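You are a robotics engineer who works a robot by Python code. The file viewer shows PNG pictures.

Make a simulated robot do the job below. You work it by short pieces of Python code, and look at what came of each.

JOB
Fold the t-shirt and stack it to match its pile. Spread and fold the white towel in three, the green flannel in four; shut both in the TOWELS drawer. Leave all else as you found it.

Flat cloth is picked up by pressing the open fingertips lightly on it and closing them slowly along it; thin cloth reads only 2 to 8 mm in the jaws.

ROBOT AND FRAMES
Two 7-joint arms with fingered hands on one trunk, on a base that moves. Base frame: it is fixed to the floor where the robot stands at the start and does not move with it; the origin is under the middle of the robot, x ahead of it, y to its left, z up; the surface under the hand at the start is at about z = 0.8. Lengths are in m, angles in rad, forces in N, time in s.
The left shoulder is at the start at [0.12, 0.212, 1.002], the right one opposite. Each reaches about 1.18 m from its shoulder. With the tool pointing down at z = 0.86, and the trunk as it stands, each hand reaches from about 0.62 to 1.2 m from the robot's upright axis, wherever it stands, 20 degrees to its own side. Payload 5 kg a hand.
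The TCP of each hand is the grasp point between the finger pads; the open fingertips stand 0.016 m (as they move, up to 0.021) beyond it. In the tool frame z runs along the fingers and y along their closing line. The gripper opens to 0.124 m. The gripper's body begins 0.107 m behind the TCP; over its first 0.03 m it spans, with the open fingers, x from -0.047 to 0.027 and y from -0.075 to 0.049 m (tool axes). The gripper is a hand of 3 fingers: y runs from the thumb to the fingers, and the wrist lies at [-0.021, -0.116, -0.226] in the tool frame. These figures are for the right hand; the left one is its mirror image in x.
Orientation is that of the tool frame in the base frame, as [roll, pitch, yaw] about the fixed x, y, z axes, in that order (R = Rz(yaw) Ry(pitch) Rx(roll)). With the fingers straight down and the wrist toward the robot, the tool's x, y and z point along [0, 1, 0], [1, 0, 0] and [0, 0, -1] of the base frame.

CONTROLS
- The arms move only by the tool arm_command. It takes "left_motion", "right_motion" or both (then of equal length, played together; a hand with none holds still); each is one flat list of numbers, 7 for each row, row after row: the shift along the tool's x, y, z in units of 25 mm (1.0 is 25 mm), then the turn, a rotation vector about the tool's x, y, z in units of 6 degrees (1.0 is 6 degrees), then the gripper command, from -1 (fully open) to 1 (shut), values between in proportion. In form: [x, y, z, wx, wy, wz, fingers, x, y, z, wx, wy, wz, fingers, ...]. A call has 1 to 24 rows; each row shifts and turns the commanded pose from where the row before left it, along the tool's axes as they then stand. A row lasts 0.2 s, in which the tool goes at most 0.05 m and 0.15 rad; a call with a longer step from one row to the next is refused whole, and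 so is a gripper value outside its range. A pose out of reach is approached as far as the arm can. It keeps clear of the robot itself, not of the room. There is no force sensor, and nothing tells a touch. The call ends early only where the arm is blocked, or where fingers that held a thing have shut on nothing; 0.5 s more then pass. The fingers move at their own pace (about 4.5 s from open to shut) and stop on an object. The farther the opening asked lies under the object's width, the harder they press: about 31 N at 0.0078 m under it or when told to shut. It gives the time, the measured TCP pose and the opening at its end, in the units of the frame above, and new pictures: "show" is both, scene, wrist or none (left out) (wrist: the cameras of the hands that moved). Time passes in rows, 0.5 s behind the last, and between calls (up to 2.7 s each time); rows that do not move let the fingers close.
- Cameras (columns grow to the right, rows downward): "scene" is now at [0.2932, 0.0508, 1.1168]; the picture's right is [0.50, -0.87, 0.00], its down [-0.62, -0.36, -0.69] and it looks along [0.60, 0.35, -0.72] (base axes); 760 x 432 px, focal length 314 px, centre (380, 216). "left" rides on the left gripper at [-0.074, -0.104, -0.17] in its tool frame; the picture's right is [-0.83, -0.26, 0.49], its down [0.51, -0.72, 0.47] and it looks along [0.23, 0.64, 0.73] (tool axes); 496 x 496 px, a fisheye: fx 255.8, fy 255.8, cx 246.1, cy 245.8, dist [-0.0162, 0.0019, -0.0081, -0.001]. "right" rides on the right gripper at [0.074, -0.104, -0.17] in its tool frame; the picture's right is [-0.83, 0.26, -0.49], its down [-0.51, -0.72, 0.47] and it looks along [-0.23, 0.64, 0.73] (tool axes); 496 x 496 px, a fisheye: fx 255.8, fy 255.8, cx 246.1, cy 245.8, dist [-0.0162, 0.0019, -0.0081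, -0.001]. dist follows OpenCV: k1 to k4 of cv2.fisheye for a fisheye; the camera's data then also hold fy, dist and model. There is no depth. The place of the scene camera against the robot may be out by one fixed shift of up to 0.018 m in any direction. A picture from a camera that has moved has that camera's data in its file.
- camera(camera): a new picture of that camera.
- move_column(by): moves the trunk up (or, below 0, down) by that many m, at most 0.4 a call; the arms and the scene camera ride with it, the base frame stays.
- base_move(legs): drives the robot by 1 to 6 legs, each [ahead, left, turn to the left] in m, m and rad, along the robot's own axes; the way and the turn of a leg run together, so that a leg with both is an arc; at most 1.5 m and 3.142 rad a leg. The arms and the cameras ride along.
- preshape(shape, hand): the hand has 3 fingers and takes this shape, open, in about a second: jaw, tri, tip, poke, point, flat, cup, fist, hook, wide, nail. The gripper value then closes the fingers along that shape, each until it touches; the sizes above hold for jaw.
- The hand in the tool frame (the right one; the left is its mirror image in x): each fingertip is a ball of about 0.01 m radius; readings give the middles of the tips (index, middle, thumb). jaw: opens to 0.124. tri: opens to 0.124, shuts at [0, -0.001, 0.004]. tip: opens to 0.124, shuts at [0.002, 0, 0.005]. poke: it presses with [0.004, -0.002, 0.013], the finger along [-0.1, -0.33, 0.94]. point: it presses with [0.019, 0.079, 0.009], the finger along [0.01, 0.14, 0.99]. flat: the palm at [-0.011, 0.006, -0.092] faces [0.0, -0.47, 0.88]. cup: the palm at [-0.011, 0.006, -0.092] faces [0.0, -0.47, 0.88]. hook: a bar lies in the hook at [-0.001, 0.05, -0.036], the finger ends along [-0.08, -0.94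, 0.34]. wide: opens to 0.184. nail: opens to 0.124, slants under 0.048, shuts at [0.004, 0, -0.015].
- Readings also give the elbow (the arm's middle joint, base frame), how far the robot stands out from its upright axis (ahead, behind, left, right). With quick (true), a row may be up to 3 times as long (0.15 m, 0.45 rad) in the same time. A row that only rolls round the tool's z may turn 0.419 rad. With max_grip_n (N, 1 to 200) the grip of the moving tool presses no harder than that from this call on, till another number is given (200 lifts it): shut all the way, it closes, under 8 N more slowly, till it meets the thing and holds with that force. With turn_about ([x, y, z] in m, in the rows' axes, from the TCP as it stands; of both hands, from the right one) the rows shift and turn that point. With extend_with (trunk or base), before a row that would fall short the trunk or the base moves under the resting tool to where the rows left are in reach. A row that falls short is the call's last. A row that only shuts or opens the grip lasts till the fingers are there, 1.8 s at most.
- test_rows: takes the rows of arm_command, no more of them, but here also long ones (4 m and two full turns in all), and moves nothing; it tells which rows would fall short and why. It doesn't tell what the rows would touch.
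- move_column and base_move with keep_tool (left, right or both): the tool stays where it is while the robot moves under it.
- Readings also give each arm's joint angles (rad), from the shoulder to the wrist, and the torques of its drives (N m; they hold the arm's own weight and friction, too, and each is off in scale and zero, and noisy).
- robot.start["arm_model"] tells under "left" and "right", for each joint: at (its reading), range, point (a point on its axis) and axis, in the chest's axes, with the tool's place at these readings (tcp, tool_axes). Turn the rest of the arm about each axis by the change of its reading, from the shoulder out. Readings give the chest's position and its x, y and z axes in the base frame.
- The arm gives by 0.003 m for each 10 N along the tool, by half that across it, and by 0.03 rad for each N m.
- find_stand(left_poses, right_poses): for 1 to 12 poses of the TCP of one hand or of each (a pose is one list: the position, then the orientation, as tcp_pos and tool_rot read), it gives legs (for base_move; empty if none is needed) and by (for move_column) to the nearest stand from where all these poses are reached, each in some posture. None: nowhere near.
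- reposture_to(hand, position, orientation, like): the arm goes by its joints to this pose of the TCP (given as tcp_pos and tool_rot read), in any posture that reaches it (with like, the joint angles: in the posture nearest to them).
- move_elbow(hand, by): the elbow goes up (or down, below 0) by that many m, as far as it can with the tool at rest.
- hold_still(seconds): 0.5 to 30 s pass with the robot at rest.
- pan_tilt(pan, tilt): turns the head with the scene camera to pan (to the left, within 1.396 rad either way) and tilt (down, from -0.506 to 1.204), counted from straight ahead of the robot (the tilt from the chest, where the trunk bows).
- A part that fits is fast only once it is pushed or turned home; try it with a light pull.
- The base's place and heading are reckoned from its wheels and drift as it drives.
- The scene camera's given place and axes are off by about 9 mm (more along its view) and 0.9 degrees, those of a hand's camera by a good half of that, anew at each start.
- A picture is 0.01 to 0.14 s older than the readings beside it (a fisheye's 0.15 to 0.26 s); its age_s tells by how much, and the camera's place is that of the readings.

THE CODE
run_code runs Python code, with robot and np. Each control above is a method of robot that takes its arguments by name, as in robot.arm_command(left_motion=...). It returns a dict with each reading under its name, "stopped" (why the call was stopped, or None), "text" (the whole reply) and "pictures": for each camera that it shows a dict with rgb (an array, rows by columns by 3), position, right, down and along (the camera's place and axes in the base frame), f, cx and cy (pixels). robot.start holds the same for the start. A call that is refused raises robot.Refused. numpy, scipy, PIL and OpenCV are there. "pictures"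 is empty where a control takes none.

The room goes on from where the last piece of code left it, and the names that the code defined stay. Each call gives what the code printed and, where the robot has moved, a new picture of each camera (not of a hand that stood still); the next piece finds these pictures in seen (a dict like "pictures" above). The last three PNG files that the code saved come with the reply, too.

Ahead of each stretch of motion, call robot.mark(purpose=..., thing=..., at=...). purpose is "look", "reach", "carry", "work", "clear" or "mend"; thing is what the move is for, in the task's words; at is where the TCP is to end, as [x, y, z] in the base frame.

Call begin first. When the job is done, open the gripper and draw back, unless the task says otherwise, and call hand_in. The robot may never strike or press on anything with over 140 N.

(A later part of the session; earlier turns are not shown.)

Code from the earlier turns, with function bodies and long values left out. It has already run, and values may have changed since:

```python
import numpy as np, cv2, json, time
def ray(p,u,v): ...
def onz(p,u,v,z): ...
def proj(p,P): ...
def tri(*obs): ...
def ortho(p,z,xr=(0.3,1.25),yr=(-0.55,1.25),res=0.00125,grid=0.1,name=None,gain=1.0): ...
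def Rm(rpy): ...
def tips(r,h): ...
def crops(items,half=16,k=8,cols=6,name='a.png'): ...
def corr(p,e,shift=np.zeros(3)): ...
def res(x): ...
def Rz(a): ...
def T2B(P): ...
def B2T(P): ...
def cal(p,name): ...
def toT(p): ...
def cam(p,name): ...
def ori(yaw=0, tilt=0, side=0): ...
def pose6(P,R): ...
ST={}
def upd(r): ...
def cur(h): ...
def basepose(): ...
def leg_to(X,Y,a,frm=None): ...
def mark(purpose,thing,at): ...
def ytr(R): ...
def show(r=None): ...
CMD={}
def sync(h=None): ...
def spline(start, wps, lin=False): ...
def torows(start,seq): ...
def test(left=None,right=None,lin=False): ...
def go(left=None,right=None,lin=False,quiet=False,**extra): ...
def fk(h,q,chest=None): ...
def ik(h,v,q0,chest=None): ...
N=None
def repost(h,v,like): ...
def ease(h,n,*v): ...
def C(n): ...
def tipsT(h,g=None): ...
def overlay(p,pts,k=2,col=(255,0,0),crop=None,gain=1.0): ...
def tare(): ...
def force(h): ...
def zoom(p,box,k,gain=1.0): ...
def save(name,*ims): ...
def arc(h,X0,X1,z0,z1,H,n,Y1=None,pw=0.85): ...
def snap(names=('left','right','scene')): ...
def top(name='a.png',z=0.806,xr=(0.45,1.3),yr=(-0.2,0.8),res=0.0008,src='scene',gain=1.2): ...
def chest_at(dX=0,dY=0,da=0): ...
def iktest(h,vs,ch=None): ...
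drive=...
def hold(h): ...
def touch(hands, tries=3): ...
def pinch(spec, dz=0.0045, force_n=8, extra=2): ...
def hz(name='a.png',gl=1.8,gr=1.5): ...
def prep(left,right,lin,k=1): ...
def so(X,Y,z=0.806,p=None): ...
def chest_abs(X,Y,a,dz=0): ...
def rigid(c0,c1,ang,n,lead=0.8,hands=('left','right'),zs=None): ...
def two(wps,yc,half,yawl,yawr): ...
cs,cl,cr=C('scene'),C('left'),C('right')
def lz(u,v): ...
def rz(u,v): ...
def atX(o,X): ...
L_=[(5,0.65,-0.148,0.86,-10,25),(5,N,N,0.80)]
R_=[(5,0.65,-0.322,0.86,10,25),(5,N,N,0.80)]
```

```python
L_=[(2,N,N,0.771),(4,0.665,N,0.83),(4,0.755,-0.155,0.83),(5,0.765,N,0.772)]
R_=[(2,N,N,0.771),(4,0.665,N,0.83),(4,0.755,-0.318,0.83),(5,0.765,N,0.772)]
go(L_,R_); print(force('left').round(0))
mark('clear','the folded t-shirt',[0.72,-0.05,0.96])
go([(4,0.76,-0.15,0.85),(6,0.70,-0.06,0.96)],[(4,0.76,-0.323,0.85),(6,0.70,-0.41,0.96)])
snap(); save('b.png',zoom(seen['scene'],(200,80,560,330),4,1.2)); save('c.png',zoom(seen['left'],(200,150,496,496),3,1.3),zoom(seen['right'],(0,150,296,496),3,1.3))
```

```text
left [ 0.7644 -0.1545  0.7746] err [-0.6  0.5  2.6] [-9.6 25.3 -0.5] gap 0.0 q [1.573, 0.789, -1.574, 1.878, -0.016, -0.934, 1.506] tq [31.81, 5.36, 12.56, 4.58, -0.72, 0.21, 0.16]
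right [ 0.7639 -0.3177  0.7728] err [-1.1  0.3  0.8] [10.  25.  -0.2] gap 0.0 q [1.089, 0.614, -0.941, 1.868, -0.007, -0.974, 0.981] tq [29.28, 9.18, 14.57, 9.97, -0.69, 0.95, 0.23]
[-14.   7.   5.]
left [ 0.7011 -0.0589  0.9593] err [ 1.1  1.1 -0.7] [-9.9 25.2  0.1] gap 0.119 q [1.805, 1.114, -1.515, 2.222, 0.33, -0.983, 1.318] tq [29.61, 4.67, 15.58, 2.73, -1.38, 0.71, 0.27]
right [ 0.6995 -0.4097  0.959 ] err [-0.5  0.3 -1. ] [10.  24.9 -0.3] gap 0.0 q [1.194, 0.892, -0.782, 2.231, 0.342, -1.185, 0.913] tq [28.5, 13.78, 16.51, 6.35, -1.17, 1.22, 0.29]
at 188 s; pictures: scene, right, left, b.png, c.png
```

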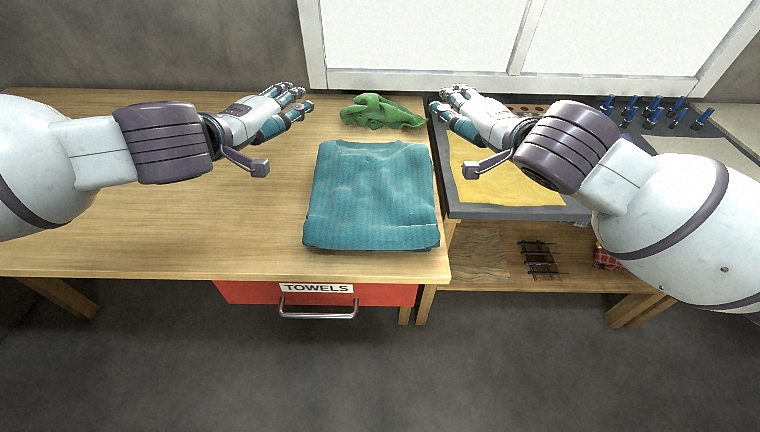

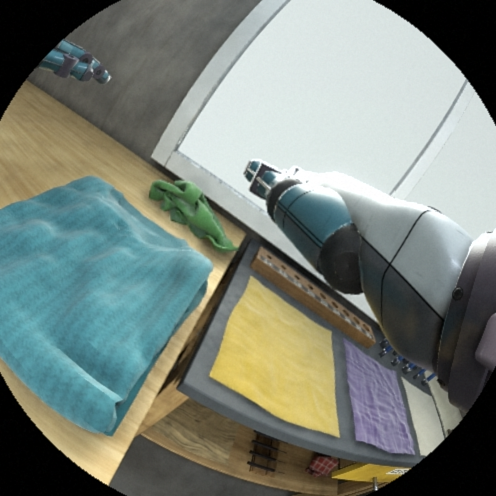

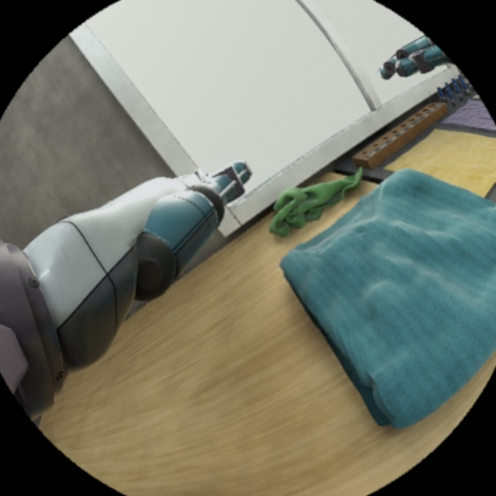

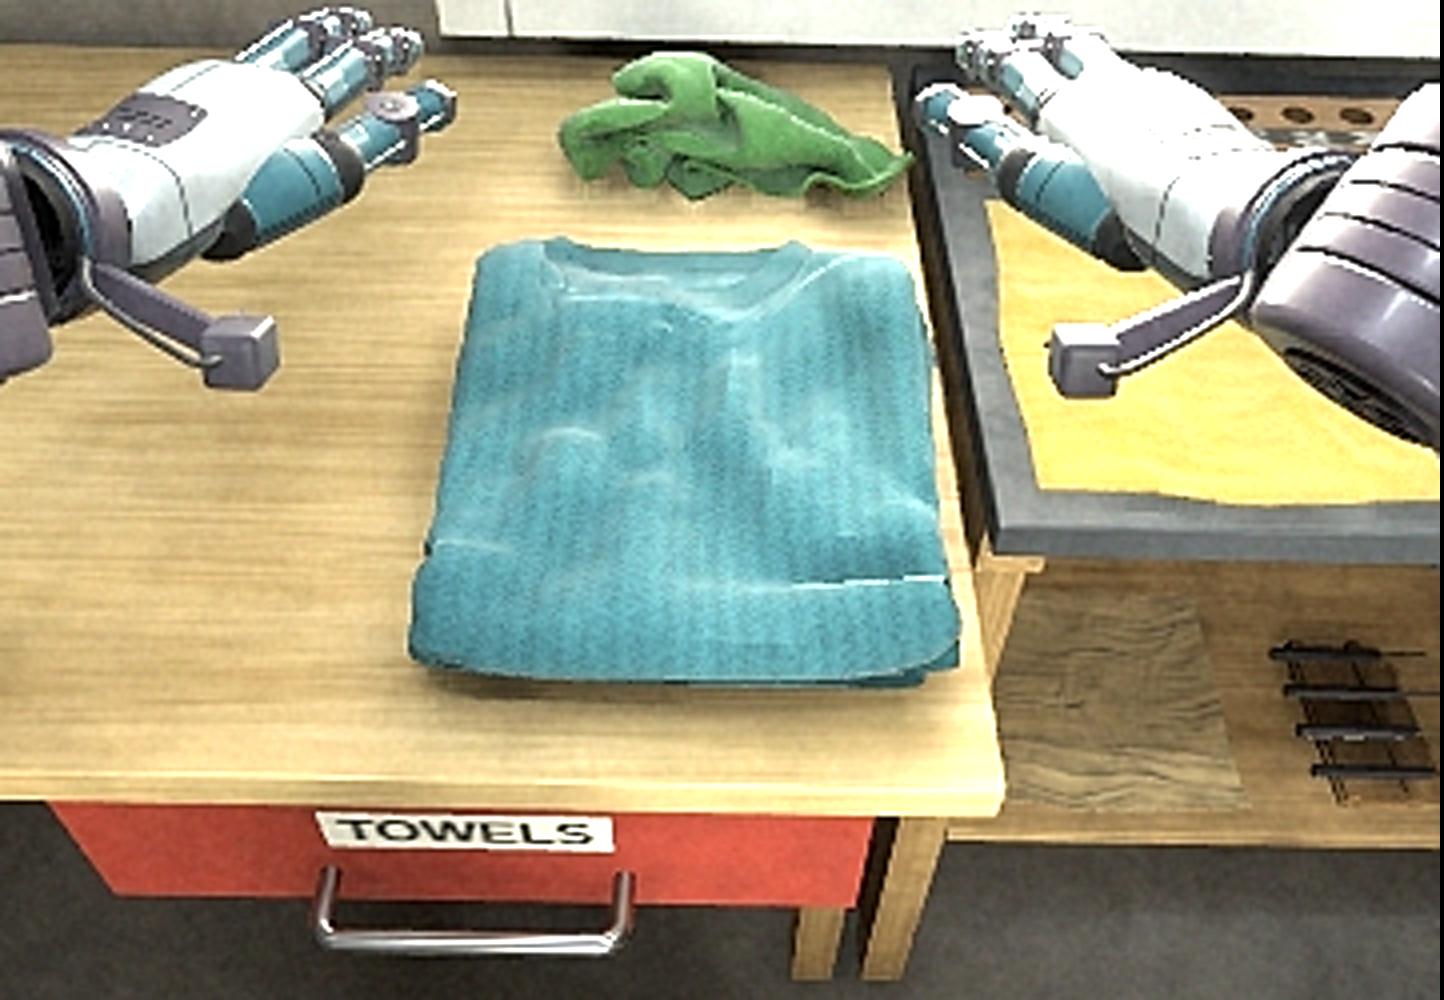

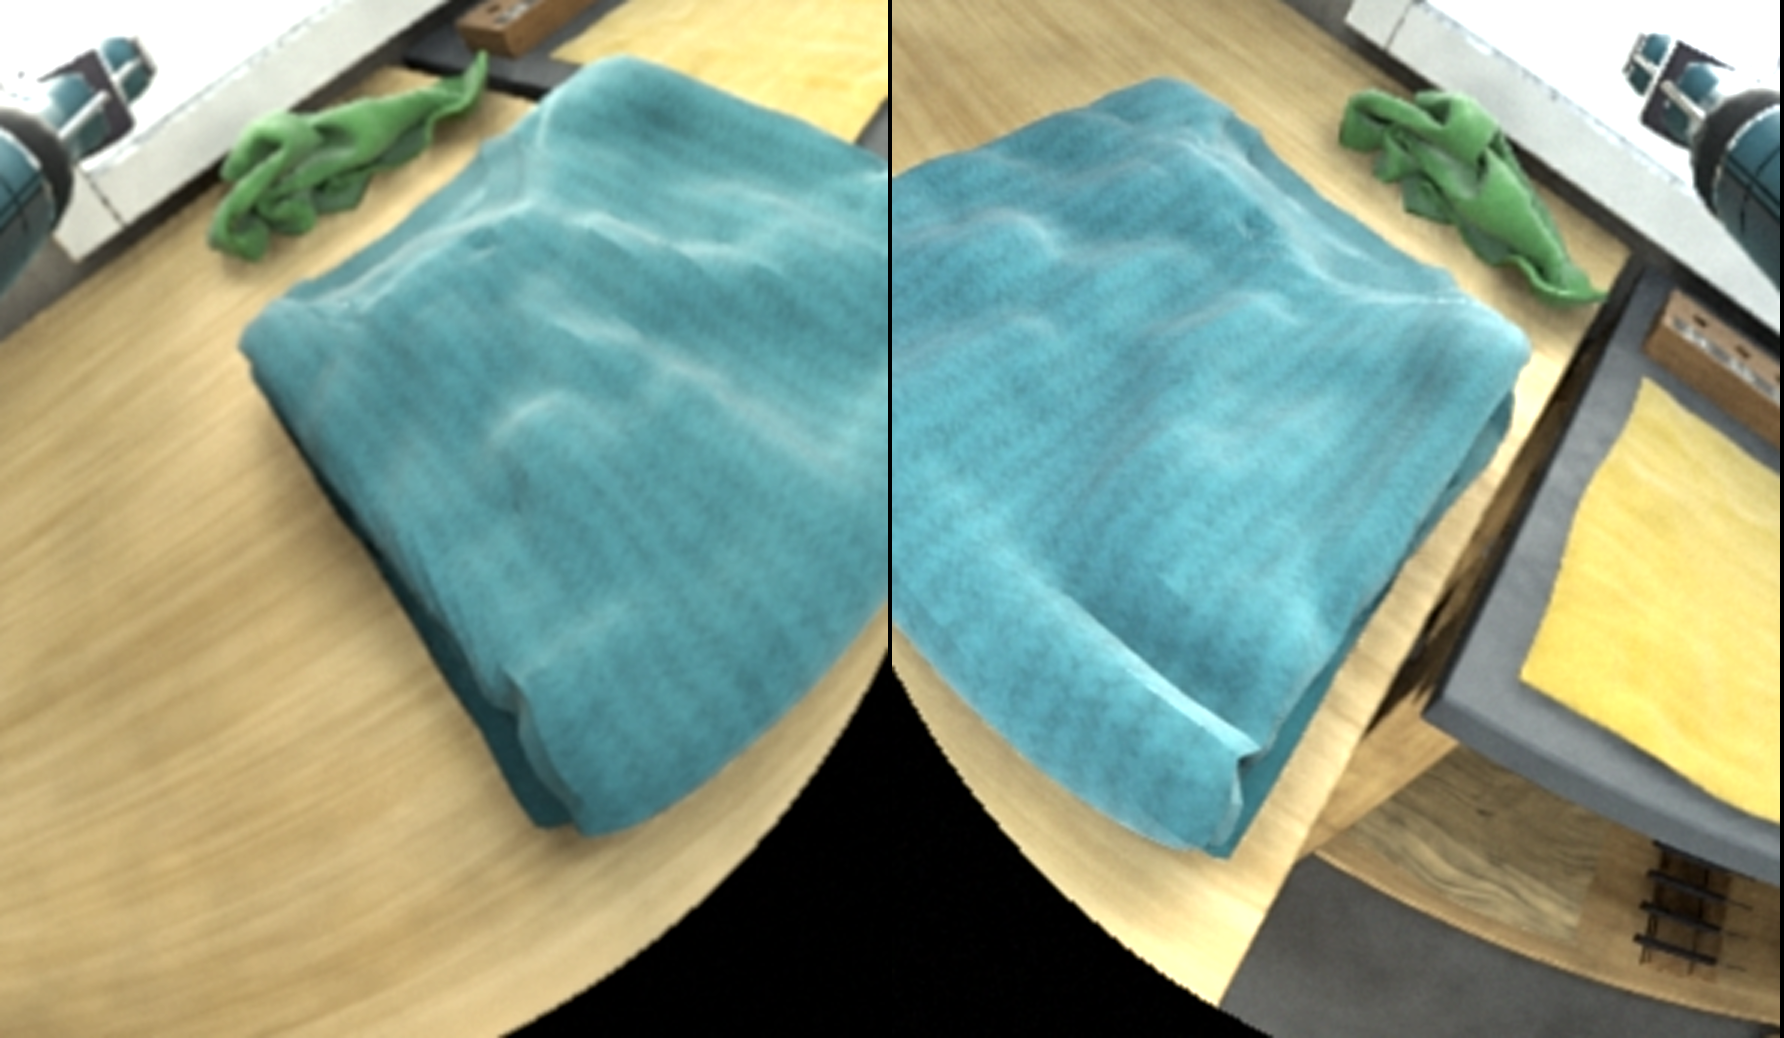

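```python
PILE={n:C(n) for n in('scene','left','right')}
mark('reach','the white towel',[0.75,0.52,0.96])
for h in('left','right'):
    r=upd(robot.preshape(shape='jaw',hand=h)); CMD[h][6]=0.124
drive(0.06,0.33,0.0)
r=upd(robot.pan_tilt(pan=0.6,tilt=0.9)); snap(); show()
def sz(p,P,half,k,gain=1.0):
    u,v=proj(p,P); u=int(round(u));v=int(round(v)); H,W=p['rgb'].shape[:2]
    b=(max(0,u-half),max(0,v-half),min(W,u+half),min(H,v+half)); print('box',b,'k',k); return zoom(p,b,k,gain)
save('a.png',sz(C('scene'),[0.64,0.80,0.82],100,6,1.2))
top('b.png',z=0.81,xr=(0.47,0.87),yr=(0.58,1.02),res=0.0005);
```

```text
base [0.0618 0.3227 0.    ] None
t 197.4 stopped None base [0.0618 0.3229 0.    ] chest [0.1237 0.3233 1.2269]
left [0.7967 0.5118 0.959 ] [-10.1  25.2  -0. ] gap 0.1221 q [1.805, 1.112, -1.515, 2.222, 0.33, -0.983, 1.318] tq [29.84, 4.83, 15.76, 2.89, -1.38, 0.72, 0.38] elb [0.38 0.95 1.15]
right [0.7938 0.161  0.9588] [ 9.9 24.9 -0.3] gap 0.1212 q [1.194, 0.892, -0.782, 2.231, 0.342, -1.185, 0.913] tq [28.55, 13.92, 16.56, 6.87, -1.17, 1.17, 0.3] elb [ 0.36 -0.24  0.99]
box (213, 71, 413, 271) k 6
at 197 s; pictures: scene, right, left, a.png, b.png
```

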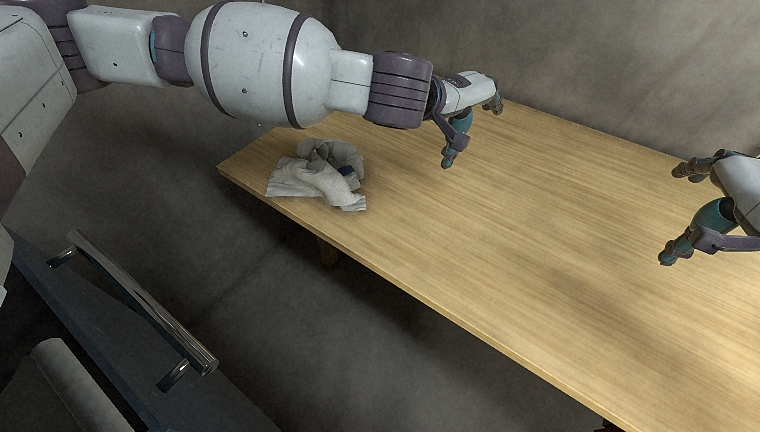

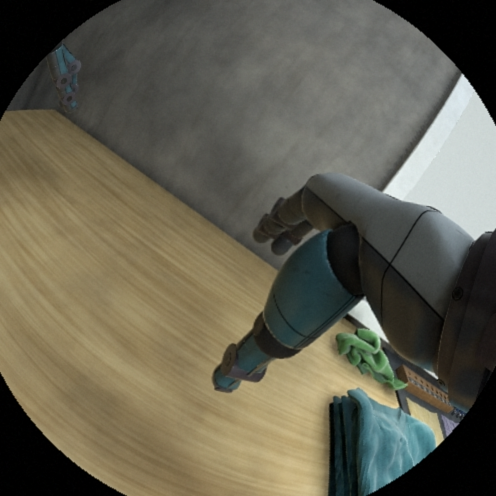

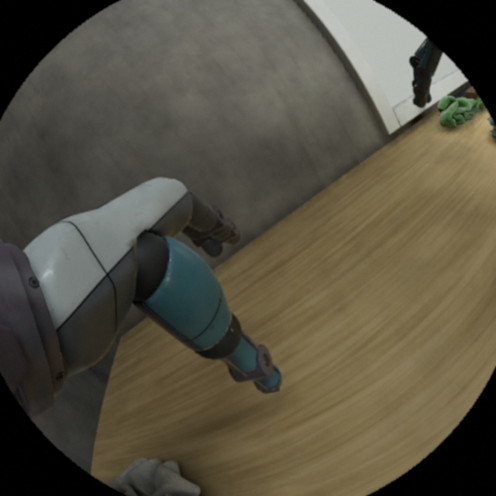

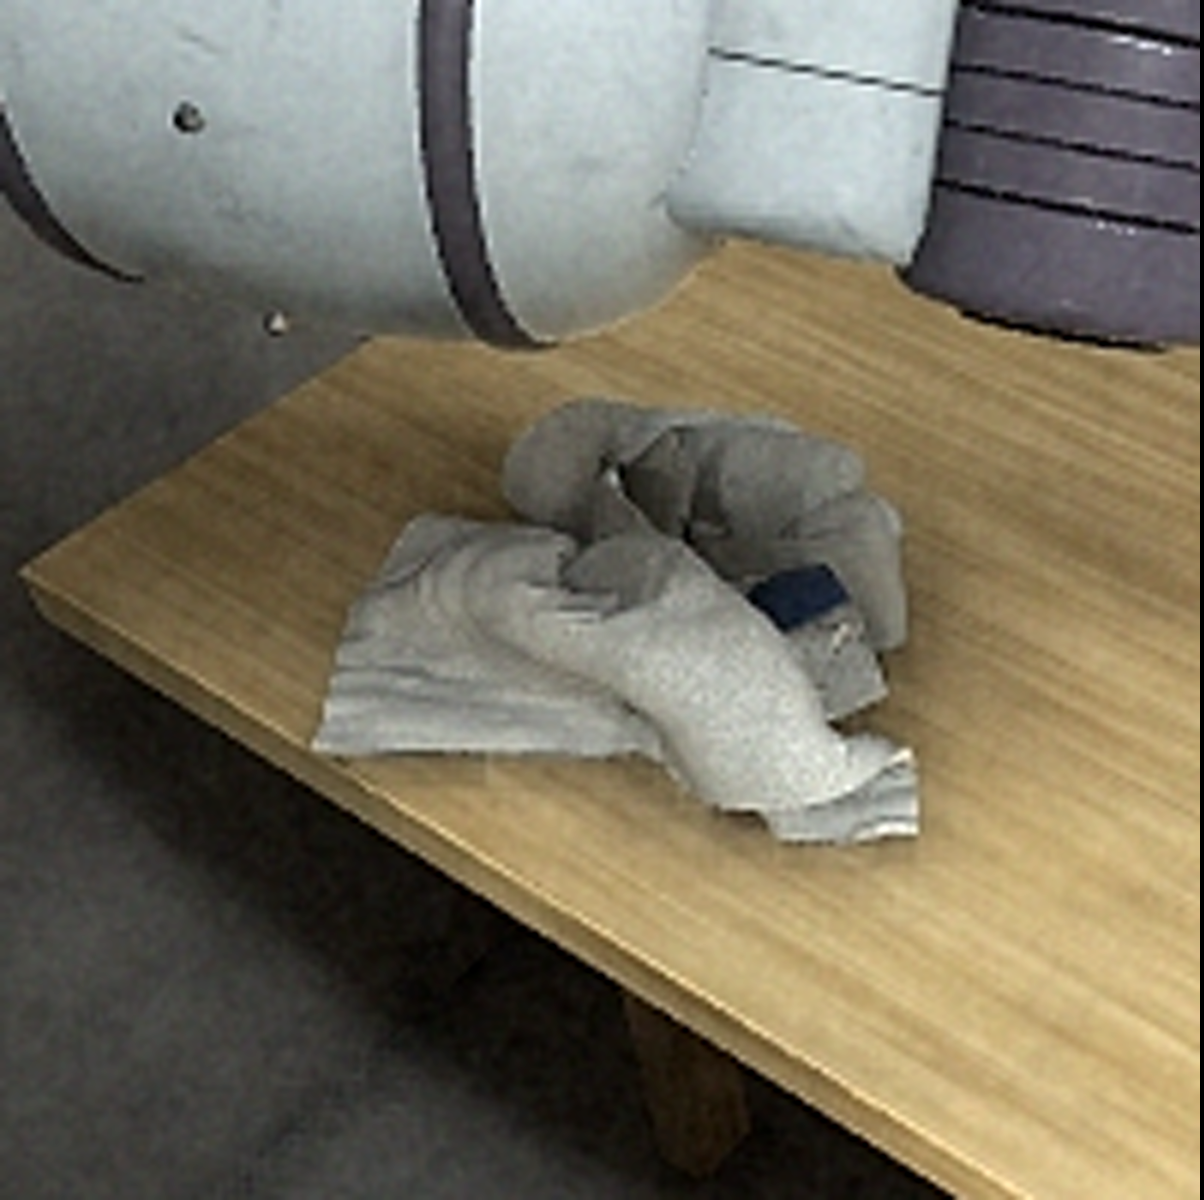

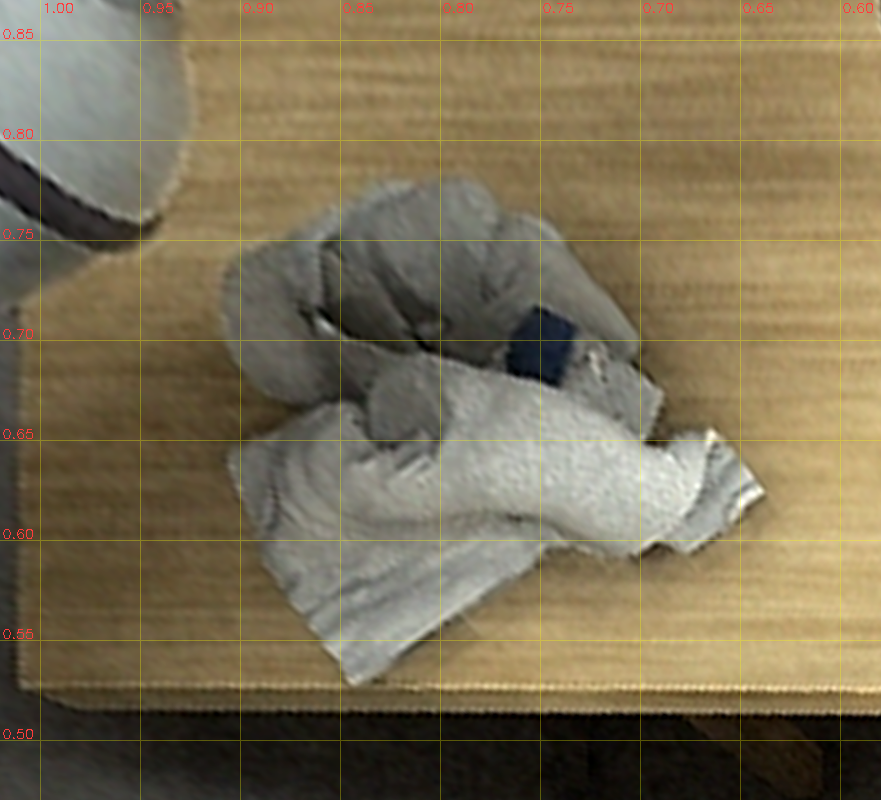

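```python
cs=C('scene'); TW0=cs
for uv in [(15,262),(75,335),(140,415),(285,430),(15,228)]:
    print(uv,atX((cs,*uv),0.135))
for uv in [(72,235),(208,368),(50,345),(100,420)]:
    print(uv,[onz(cs,*uv,z).round(2) for z in(0.8,0.85,0.9,0.95)])
def simpath(h,wps,ch=None,every=4):
    Q=wps if isinstance(wps,np.ndarray) else spline(CMD[h],wps); q=np.array(ST[h+'_joint angles'])
    for i,v in enumerate(Q):
        q,ep,er=ik(h,v,q,ch)
        if i%every==every-1 or i==len(Q)-1: print(h[0],v[:6].round(2),q.round(2),round(ep,3),'elb',fk(h,q,ch)[3][3].round(2))
simpath('left',[(8,0.60,0.82,0.93,-5,5,0),(4,0.565,0.838,0.82,0,2,0)])
simpath('right',[(8,0.65,0.55,0.93,60,5,0),(4,0.635,0.67,0.82,85,2,0)])
save('a.png',zoom(cs,(0,190,330,432),3,2.5))
```

```text
(15, 262) [0.135 1.155 0.763]
(75, 335) [0.135 0.898 0.771]
(140, 415) [0.135 0.691 0.78 ]
(285, 430) [ 0.135  0.873 -0.809]
(15, 228) [0.135 1.536 0.58 ]
(72, 235) [array([0.23, 1.08, 0.8 ]), array([0.24, 1.02, 0.85]), array([0.24, 0.95, 0.9 ]), array([0.25, 0.88, 0.95])]
(208, 368) [array([0.23, 0.65, 0.8 ]), array([0.24, 0.63, 0.85]), array([0.24, 0.6 , 0.9 ]), array([0.25, 0.57, 0.95])]
(50, 345) [array([0.11, 0.89, 0.8 ]), array([0.13, 0.84, 0.85]), array([0.14, 0.79, 0.9 ]), array([0.16, 0.74, 0.95])]
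(100, 420) [array([0.11, 0.72, 0.8 ]), array([0.12, 0.69, 0.85]), array([0.14, 0.65, 0.9 ]), array([0.15, 0.62, 0.95])]
l [ 0.68  0.72  0.95 -8.22 12.48  0.02] [ 1.85  1.61 -1.53  2.29  0.83 -0.74  0.87] 0.0 elb [0.16 1.01 1.21]
l [ 0.6   0.82  0.93 -5.    5.    0.  ] [ 1.8   1.82 -1.53  2.25  1.1  -0.69  0.57] 0.0 elb [0.06 1.01 1.24]
l [0.56 0.84 0.82 0.   2.   0.  ] [ 1.76  1.8  -1.76  2.22  0.77 -0.59  0.84] 0.0 elb [0.07 1.01 1.23]
r [ 0.7   0.38  0.95 34.92 12.39 -0.09] [ 1.38  0.57 -0.99  2.23  0.6  -1.37  0.7 ] 0.0 elb [ 0.48 -0.12  0.97]
r [ 0.65  0.55  0.93 60.    5.    0.  ] [ 1.5   0.26 -1.14  2.    0.82 -1.34  0.43] 0.0 elb [0.54 0.02 0.97]
r [ 0.64  0.67  0.82 85.    2.    0.  ] [ 1.48  0.05 -1.28  1.62  1.02 -1.13 -0.09] 0.0 elb [0.54 0.12 0.96]
at 197 s; pictures: a.png
```

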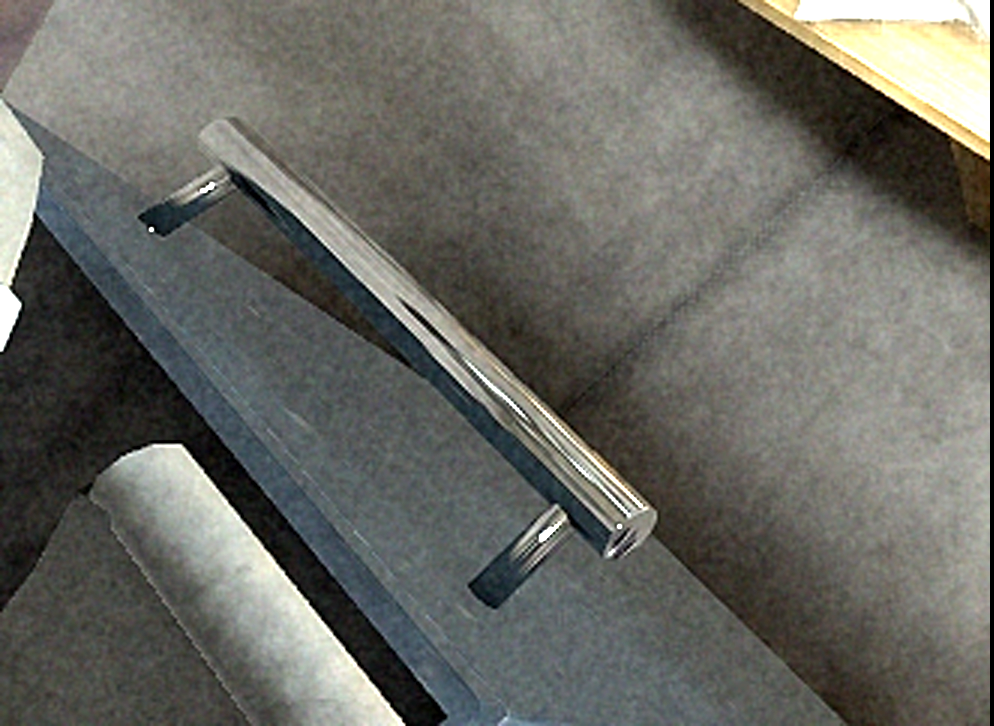

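```python
mark('reach',"the white towel's corners",[0.568,0.838,0.90])
l=ease('left',14,0.572,0.838,0.905,-5,2,0,0.05); r_=ease('right',14,0.63,0.62,0.90,90,2,0,0.05); l[:,6]=0.055;r_[:,6]=0.055
if 'short' not in test(l,r_): go(l,r_)
snap(); show()
save('a.png',ortho(C('left'),0.81,xr=(0.48,0.82),yr=(0.58,0.96),res=0.0005,grid=0.05,gain=1.4),ortho(C('right'),0.81,xr=(0.48,0.82),yr=(0.58,0.96),res=0.0005,grid=0.05,gain=1.4))
save('b.png',zoom(seen['left'],(150,150,450,450),3,1.4),zoom(seen['right'],(80,80,380,380),3,1.4))
```

```text
left max step [0.036 0.037] 14
right max step [0.044 0.13 ] 14
every row is in reach
left fingertips at the last pose, as now bent (base frame): [[0.561, 0.881, 0.903], [0.56, 0.906, 0.902], [0.416, 0.888, 0.9]]
right fingertips at the last pose, as now bent (base frame): [[0.551, 0.748, 0.9], [0.576, 0.751, 0.898], [0.574, 0.605, 0.896]]
left [0.5714 0.8385 0.9046] err [-0.6  0.5 -0.4] [-5.   2.1  0. ] gap 0.0551 q [1.733, 1.861, -1.531, 2.246, 1.134, -0.656, 0.515] tq [7.0, 11.74, 14.27, 0.87, -0.41, 1.4, 0.27]
right [0.6291 0.6207 0.9005] err [-0.9  0.7  0.5] [90.2  2.2 -0.1] gap 0.0546 q [1.597, 0.143, -1.253, 1.749, 1.206, -1.187, -0.119] tq [38.09, -5.54, 18.22, 7.42, 0.45, 1.34, 0.17]
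t 201.3 stopped None base [0.0618 0.3229 0.    ] chest [0.1236 0.3231 1.2267]
left [0.5714 0.8385 0.9046] [-5.   2.1  0. ] gap 0.0551 q [1.733, 1.861, -1.531, 2.246, 1.134, -0.656, 0.515] tq [7.0, 11.74, 14.27, 0.87, -0.41, 1.4, 0.27] elb [0.05 1.   1.25]
right [0.6291 0.6207 0.9005] [90.2  2.2 -0.1] gap 0.0546 q [1.597, 0.143, -1.253, 1.749, 1.206, -1.187, -0.119] tq [38.09, -5.54, 18.22, 7.42, 0.45, 1.34, 0.17] elb [0.57 0.08 1.01]
at 201 s; pictures: scene, right, left, a.png, b.png
```

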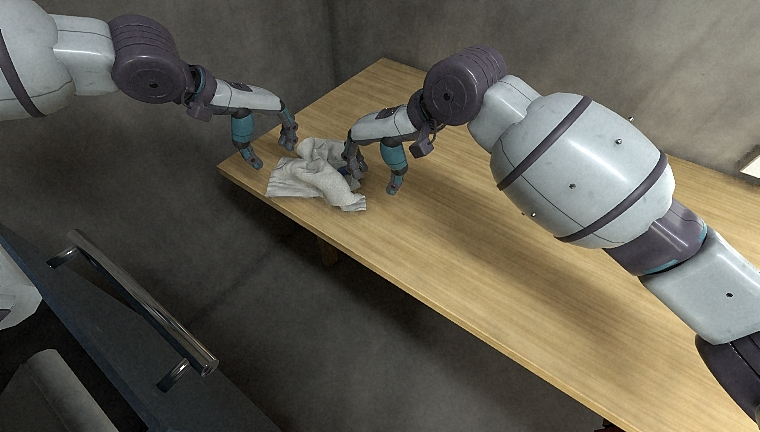

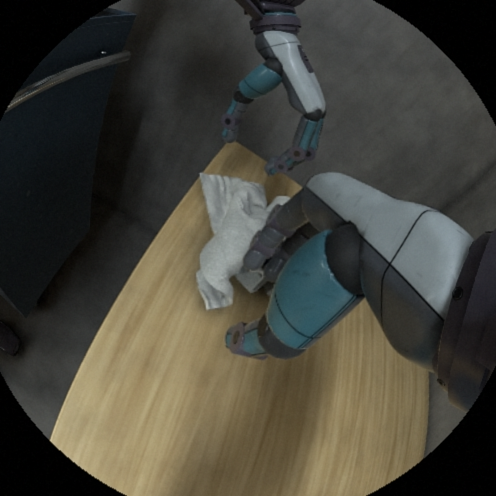

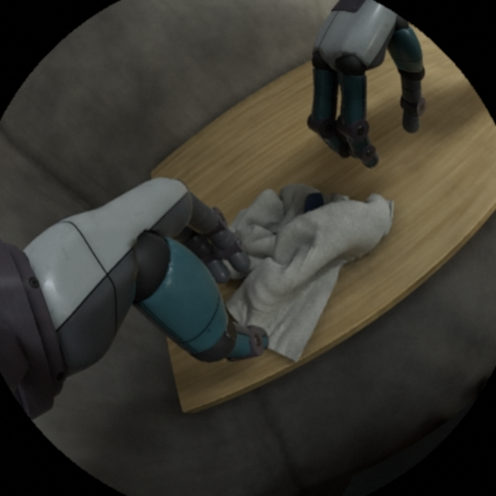

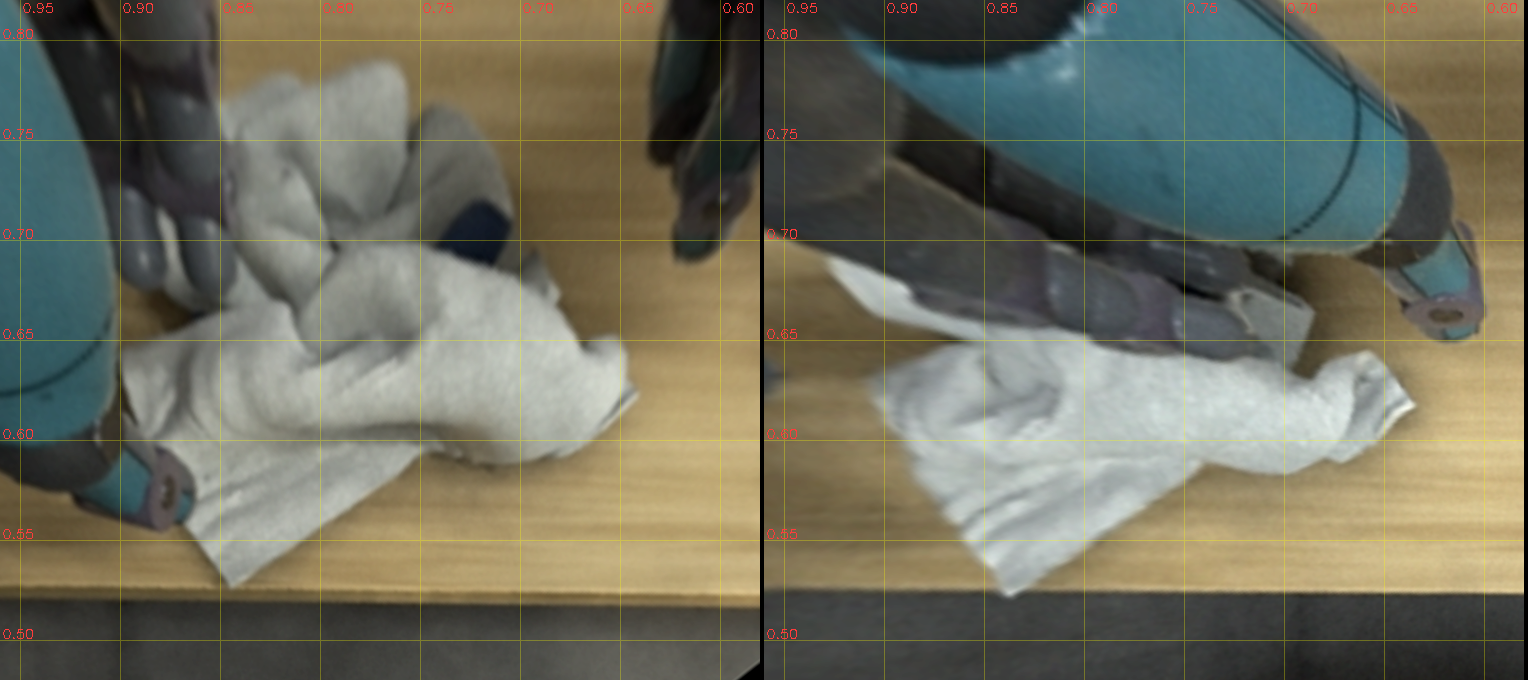

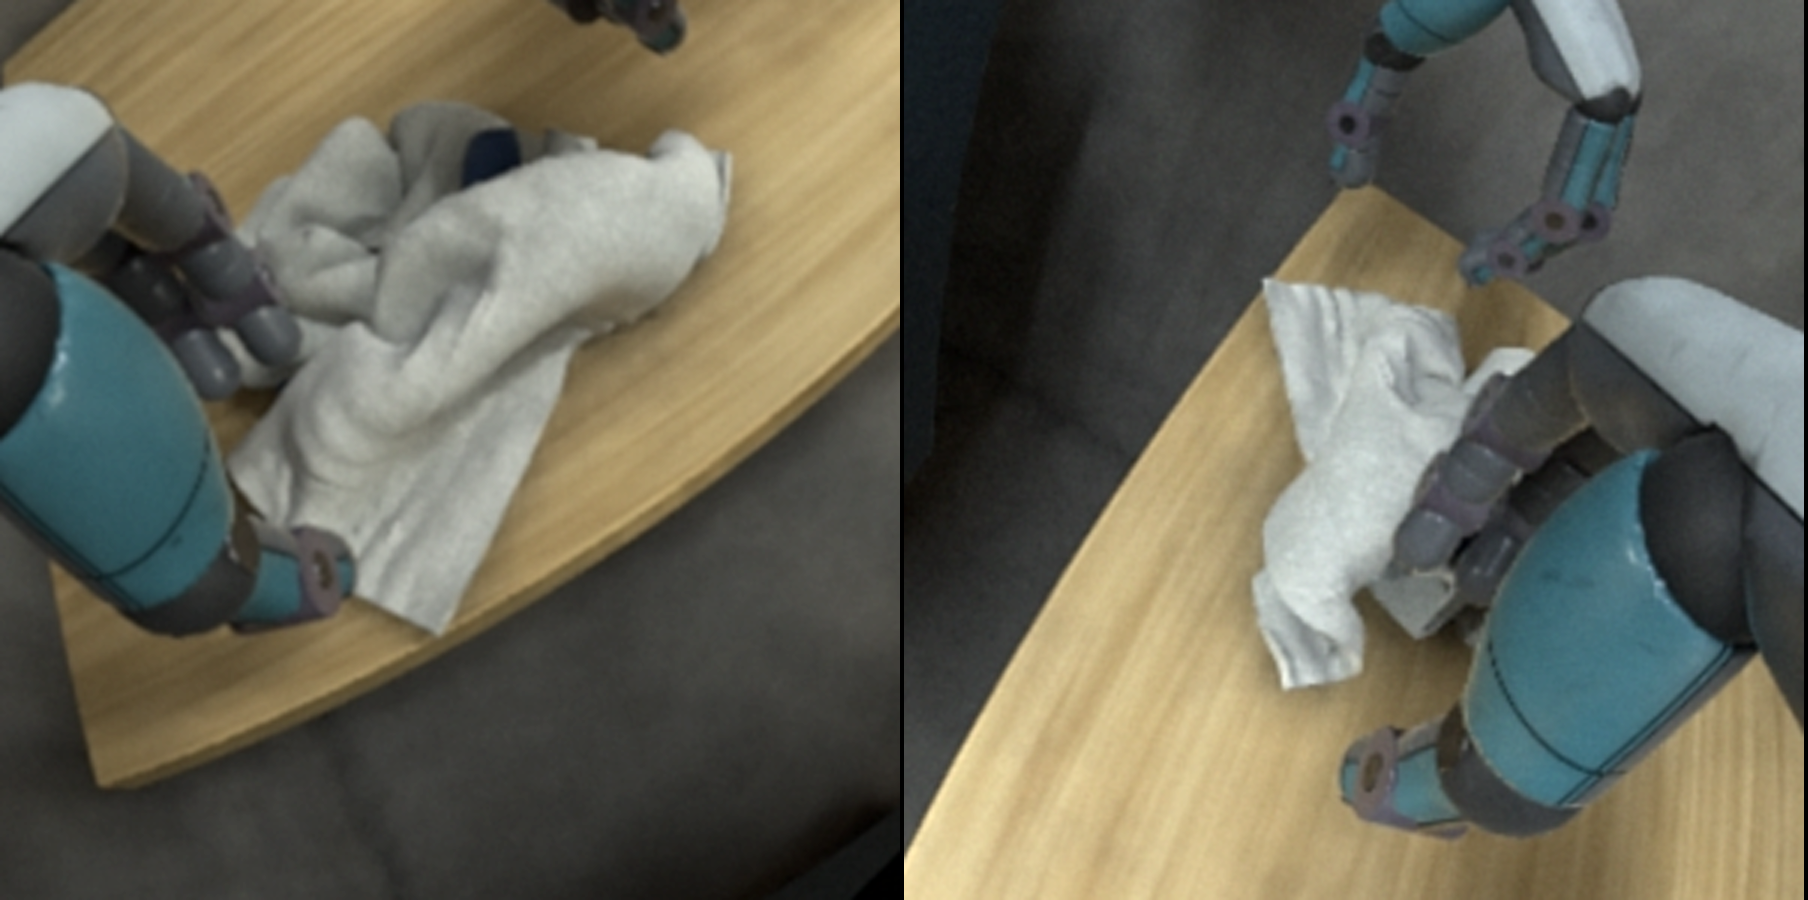

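```python
cs,cl,cr=C('scene'),C('left'),C('right')
def lz(u,v): return (cl,150+u/3-0.33,150+v/3-0.33)
def rz(u,v): return (cr,80+(u-904)/3-0.33,80+v/3-0.33)
def szz(u,v): return (cs,213+u/6-0.42,71+v/6-0.42)
print('A',tri(szz(312,750),lz(441,636),rz(1264,278)))
print('B',tri(szz(918,834),lz(731,153),rz(1285,689)))
print('B side',tri(szz(912,748),rz(1362,672)))
print('B edge',tri(szz(778,840),rz(1254,600)))
print('third',tri(szz(887,695),rz(1420,637),lz(598,142)))
print('A side',tri(szz(418,516),rz(1450,313),lz(228,465)))
save('a.png',zoom(cr,(185,235,275,325),10,1.3),zoom(cs,(315,150,390,225),12,1.3))
```

```text
A (array([0.5247, 0.8426, 0.8097]), [0.0022, 0.0018, 0.0036])
B (array([0.6225, 0.638 , 0.8077]), [0.0025, 0.0019, 0.004])
B side (array([0.6379, 0.6475, 0.8336]), [0.003, 0.003])
B edge (array([0.5948, 0.6738, 0.8033]), [0.0057, 0.0057])
third (array([0.6642, 0.6823, 0.8182]), [0.0019, 0.0017, 0.0005])
A side (array([0.627 , 0.8883, 0.8272]), [0.0029, 0.0049, 0.003])
at 201 s; pictures: a.png
```

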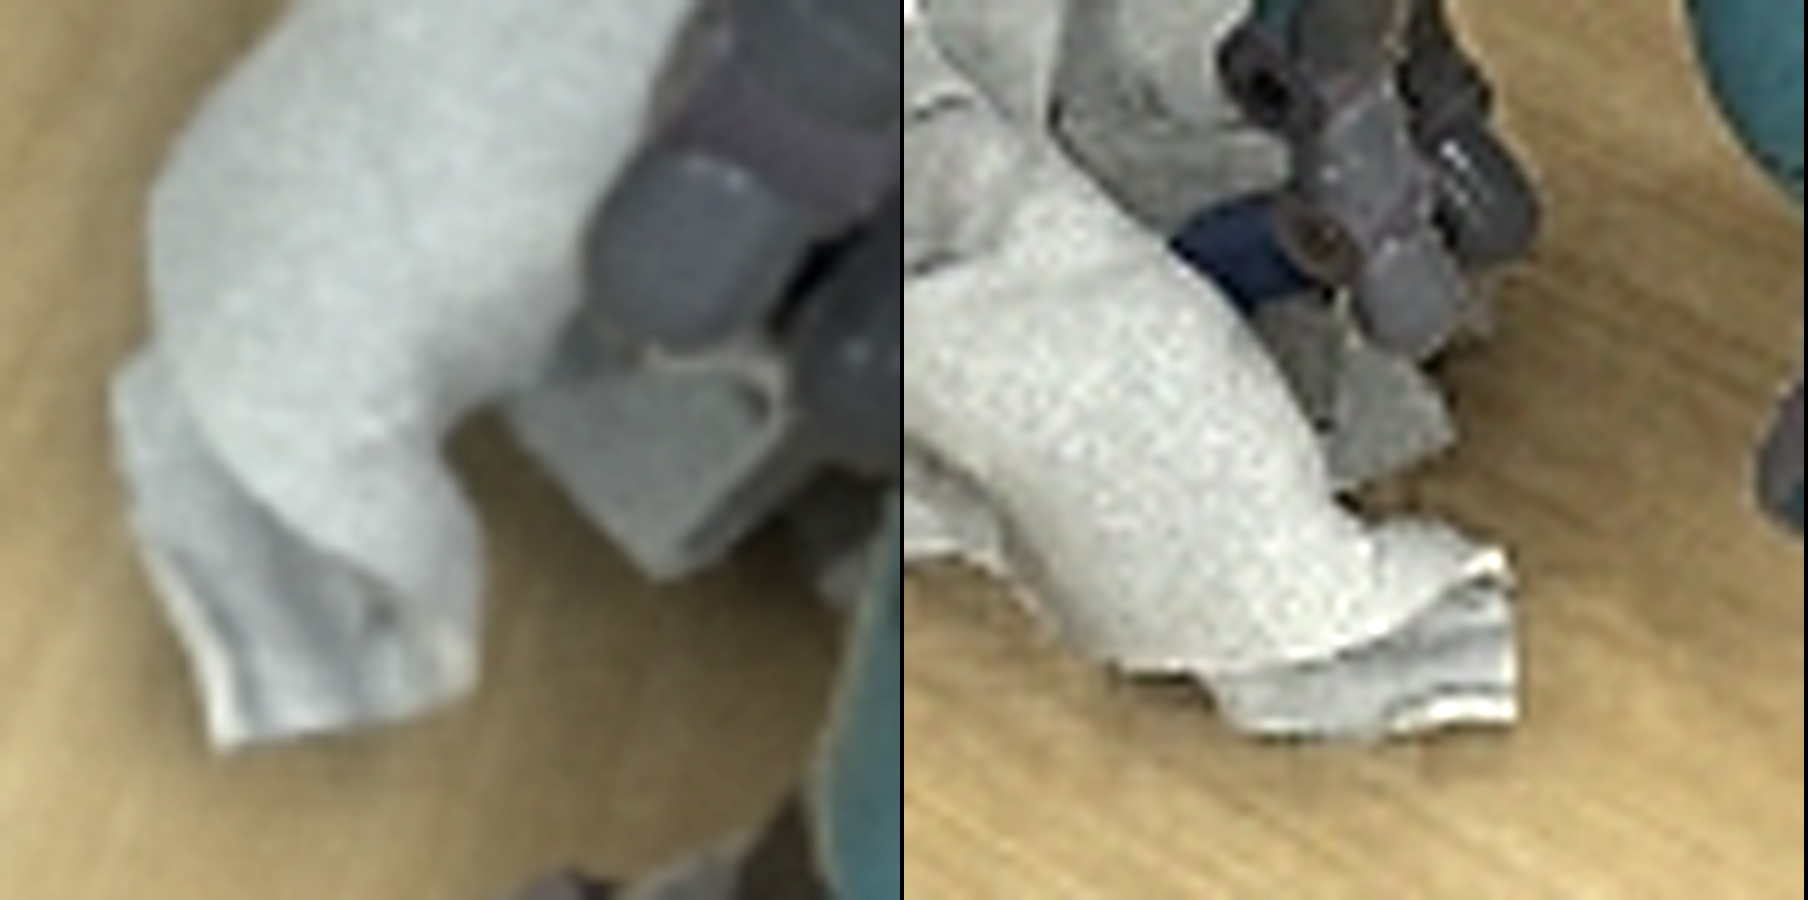

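```python
mark('reach',"the white towel's corners",[0.569,0.842,0.818])
L_=[(8,0.569,0.842,0.865,25,2,0,0.048),(5,N,N,0.818)]
R_=[(8,0.626,0.657,0.865,18,2,0,0.042),(5,N,N,0.813)]
t=test(L_,R_)
if 'short' not in t:
    go(L_,R_); print(touch(['left','right'])); snap(); hz('a.png',1.3,1.3); show()
```

```text
left max step [0.006 0.058] 23
right max step [0.007 0.14 ] 23
every row is in reach
left fingertips at the last pose, as now bent (base frame): [[0.521, 0.905, 0.814], [0.509, 0.926, 0.814], [0.453, 0.874, 0.812]]
right fingertips at the last pose, as now bent (base frame): [[0.591, 0.737, 0.81], [0.601, 0.716, 0.81], [0.525, 0.699, 0.809]]
left [0.5685 0.8424 0.8233] err [-0.5  0.4  5.3] [24.9  2.7  0. ] gap 0.0488 q [1.735, 1.738, -1.737, 2.292, 0.506, -0.932, 1.445] tq [4.27, 8.55, 6.88, 2.8, 0.31, 0.34, 0.06]
right [0.625  0.6573 0.818 ] err [-1.   0.3  5. ] [18.   2.   0.3] gap 0.0428 q [1.59, -0.028, -1.538, 1.765, 0.431, -1.587, 1.388] tq [30.07, -7.01, 13.8, 4.53, -0.33, 0.16, 0.16]
{'left': np.float64(0.8233), 'right': np.float64(0.818)}
t 206.4 stopped None base [0.0618 0.3229 0.    ] chest [0.1218 0.3221 1.2273]
left [0.5685 0.8424 0.8233] [24.9  2.7  0. ] gap 0.0488 q [1.735, 1.738, -1.737, 2.292, 0.506, -0.932, 1.445] tq [4.27, 8.55, 6.88, 2.8, 0.31, 0.34, 0.06] elb [0.1  1.01 1.23]
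right [0.625  0.6573 0.818 ] [18.   2.   0.3] gap 0.0428 q [1.59, -0.028, -1.538, 1.765, 0.431, -1.587, 1.388] tq [30.07, -7.01, 13.8, 4.53, -0.33, 0.16, 0.16] elb [0.56 0.16 1.  ]
at 206 s; pictures: scene, right, left, a.png
```

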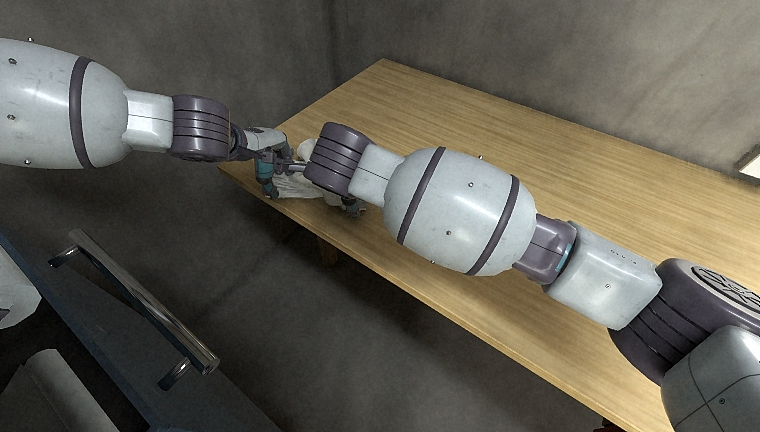

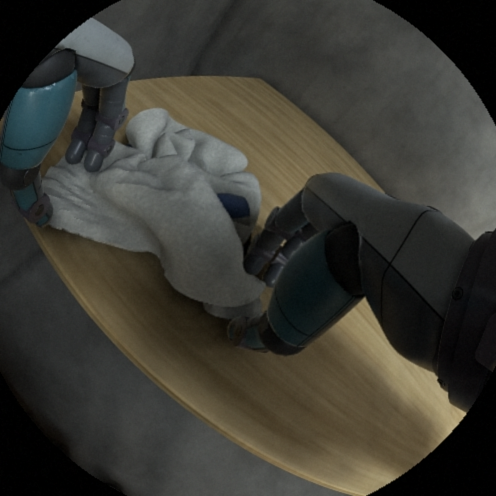

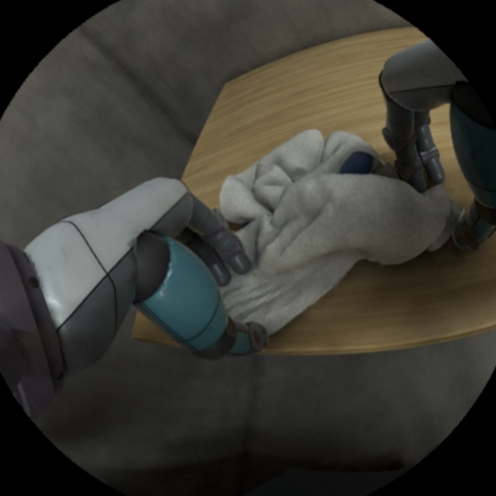

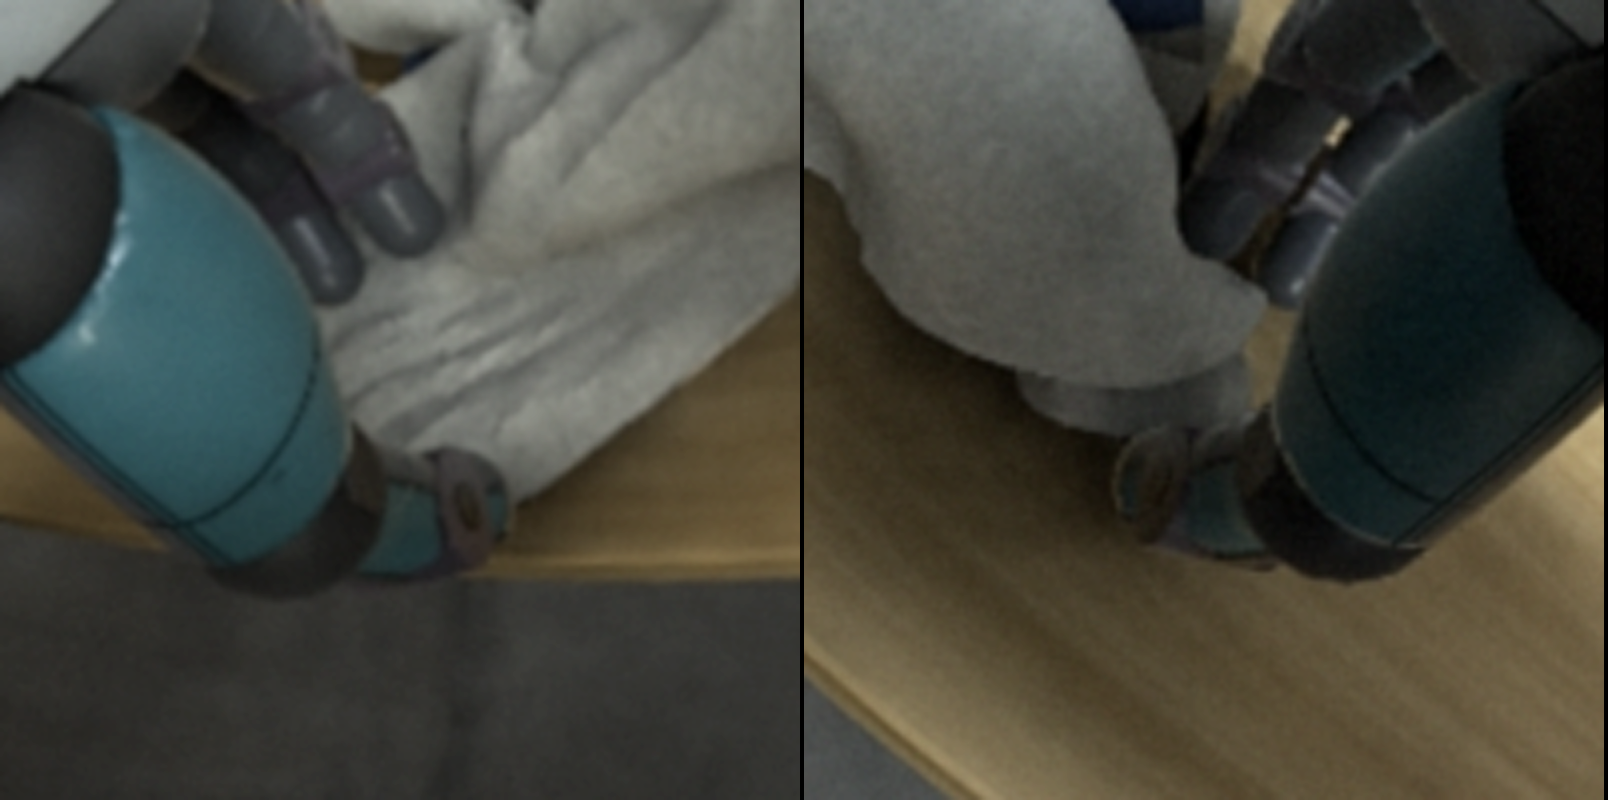

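```python
mark('work',"pinch the white towel's corners",[0.586,0.85,0.82])
CMD['right'][1]+=0.0
pinch({'left':1,'right':0},force_n=10,dz=0.005)
zl,zr=cur('left')[0][2],cur('right')[0][2]
mark('work','spread the white towel',[0.75,0.5,1.35])
go([(1,N,N,zl),(2,N,N,zl+0.001),(5,0.59,0.85,0.87)],[(1,N,N,zr),(2,N,N,zr+0.001),(5,0.625,0.65,0.865)])
snap(); hz('a.png',1.3,1.3); print(ST['left_fingertips'],ST['right_fingertips'])
```

```text
left [0.5867 0.8505 0.823 ] err [0.5 0.4 4.7] [24.9  2.5  0. ] gap 0.0177 q [1.735, 1.712, -1.714, 2.248, 0.545, -0.922, 1.417] tq [6.28, 9.96, 8.39, 3.46, 0.31, 0.09, 0.05]
right [0.6251 0.6574 0.8158] err [-0.9  0.4  2.8] [18.   2.2  0.3] gap 0.0143 q [1.588, -0.028, -1.541, 1.766, 0.424, -1.585, 1.391] tq [32.83, -7.05, 15.56, 5.02, -0.96, 0.26, 0.14]
left [[-0.0072, 0.0151, 0.003], [0.0142, 0.0157, 0.003], [-0.0011, -0.0097, 0.0011]]
right [[0.0083, 0.015, 0.0026], [-0.0157, 0.0137, 0.0038], [0.0014, -0.0097, 0.0008]]
left [0.589  0.8506 0.8707] err [-1.   0.6  0.7] [24.8  1.9  0.1] gap 0.0058 q [1.826, 1.749, -1.676, 2.281, 0.688, -0.988, 1.297] tq [9.95, 7.52, 14.49, 1.79, -1.09, 0.62, 0.21]
right [0.6247 0.6507 0.8658] err [-0.3  0.7  0.8] [18.   1.9  0.1] gap 0.0077 q [1.637, -0.026, -1.485, 1.819, 0.487, -1.655, 1.374] tq [34.88, -8.06, 17.97, 6.54, -1.14, 0.38, 0.15]
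[[-0.0076, 0.0095, 0.004], [0.0149, 0.0102, 0.0038], [-0.0006, -0.0079, 0.0015]] [[0.0072, 0.0121, 0.0041], [-0.0154, 0.0102, 0.0034], [-0.0002, -0.0084, 0.0016]]
at 212 s; pictures: scene, right, left, a.png
```

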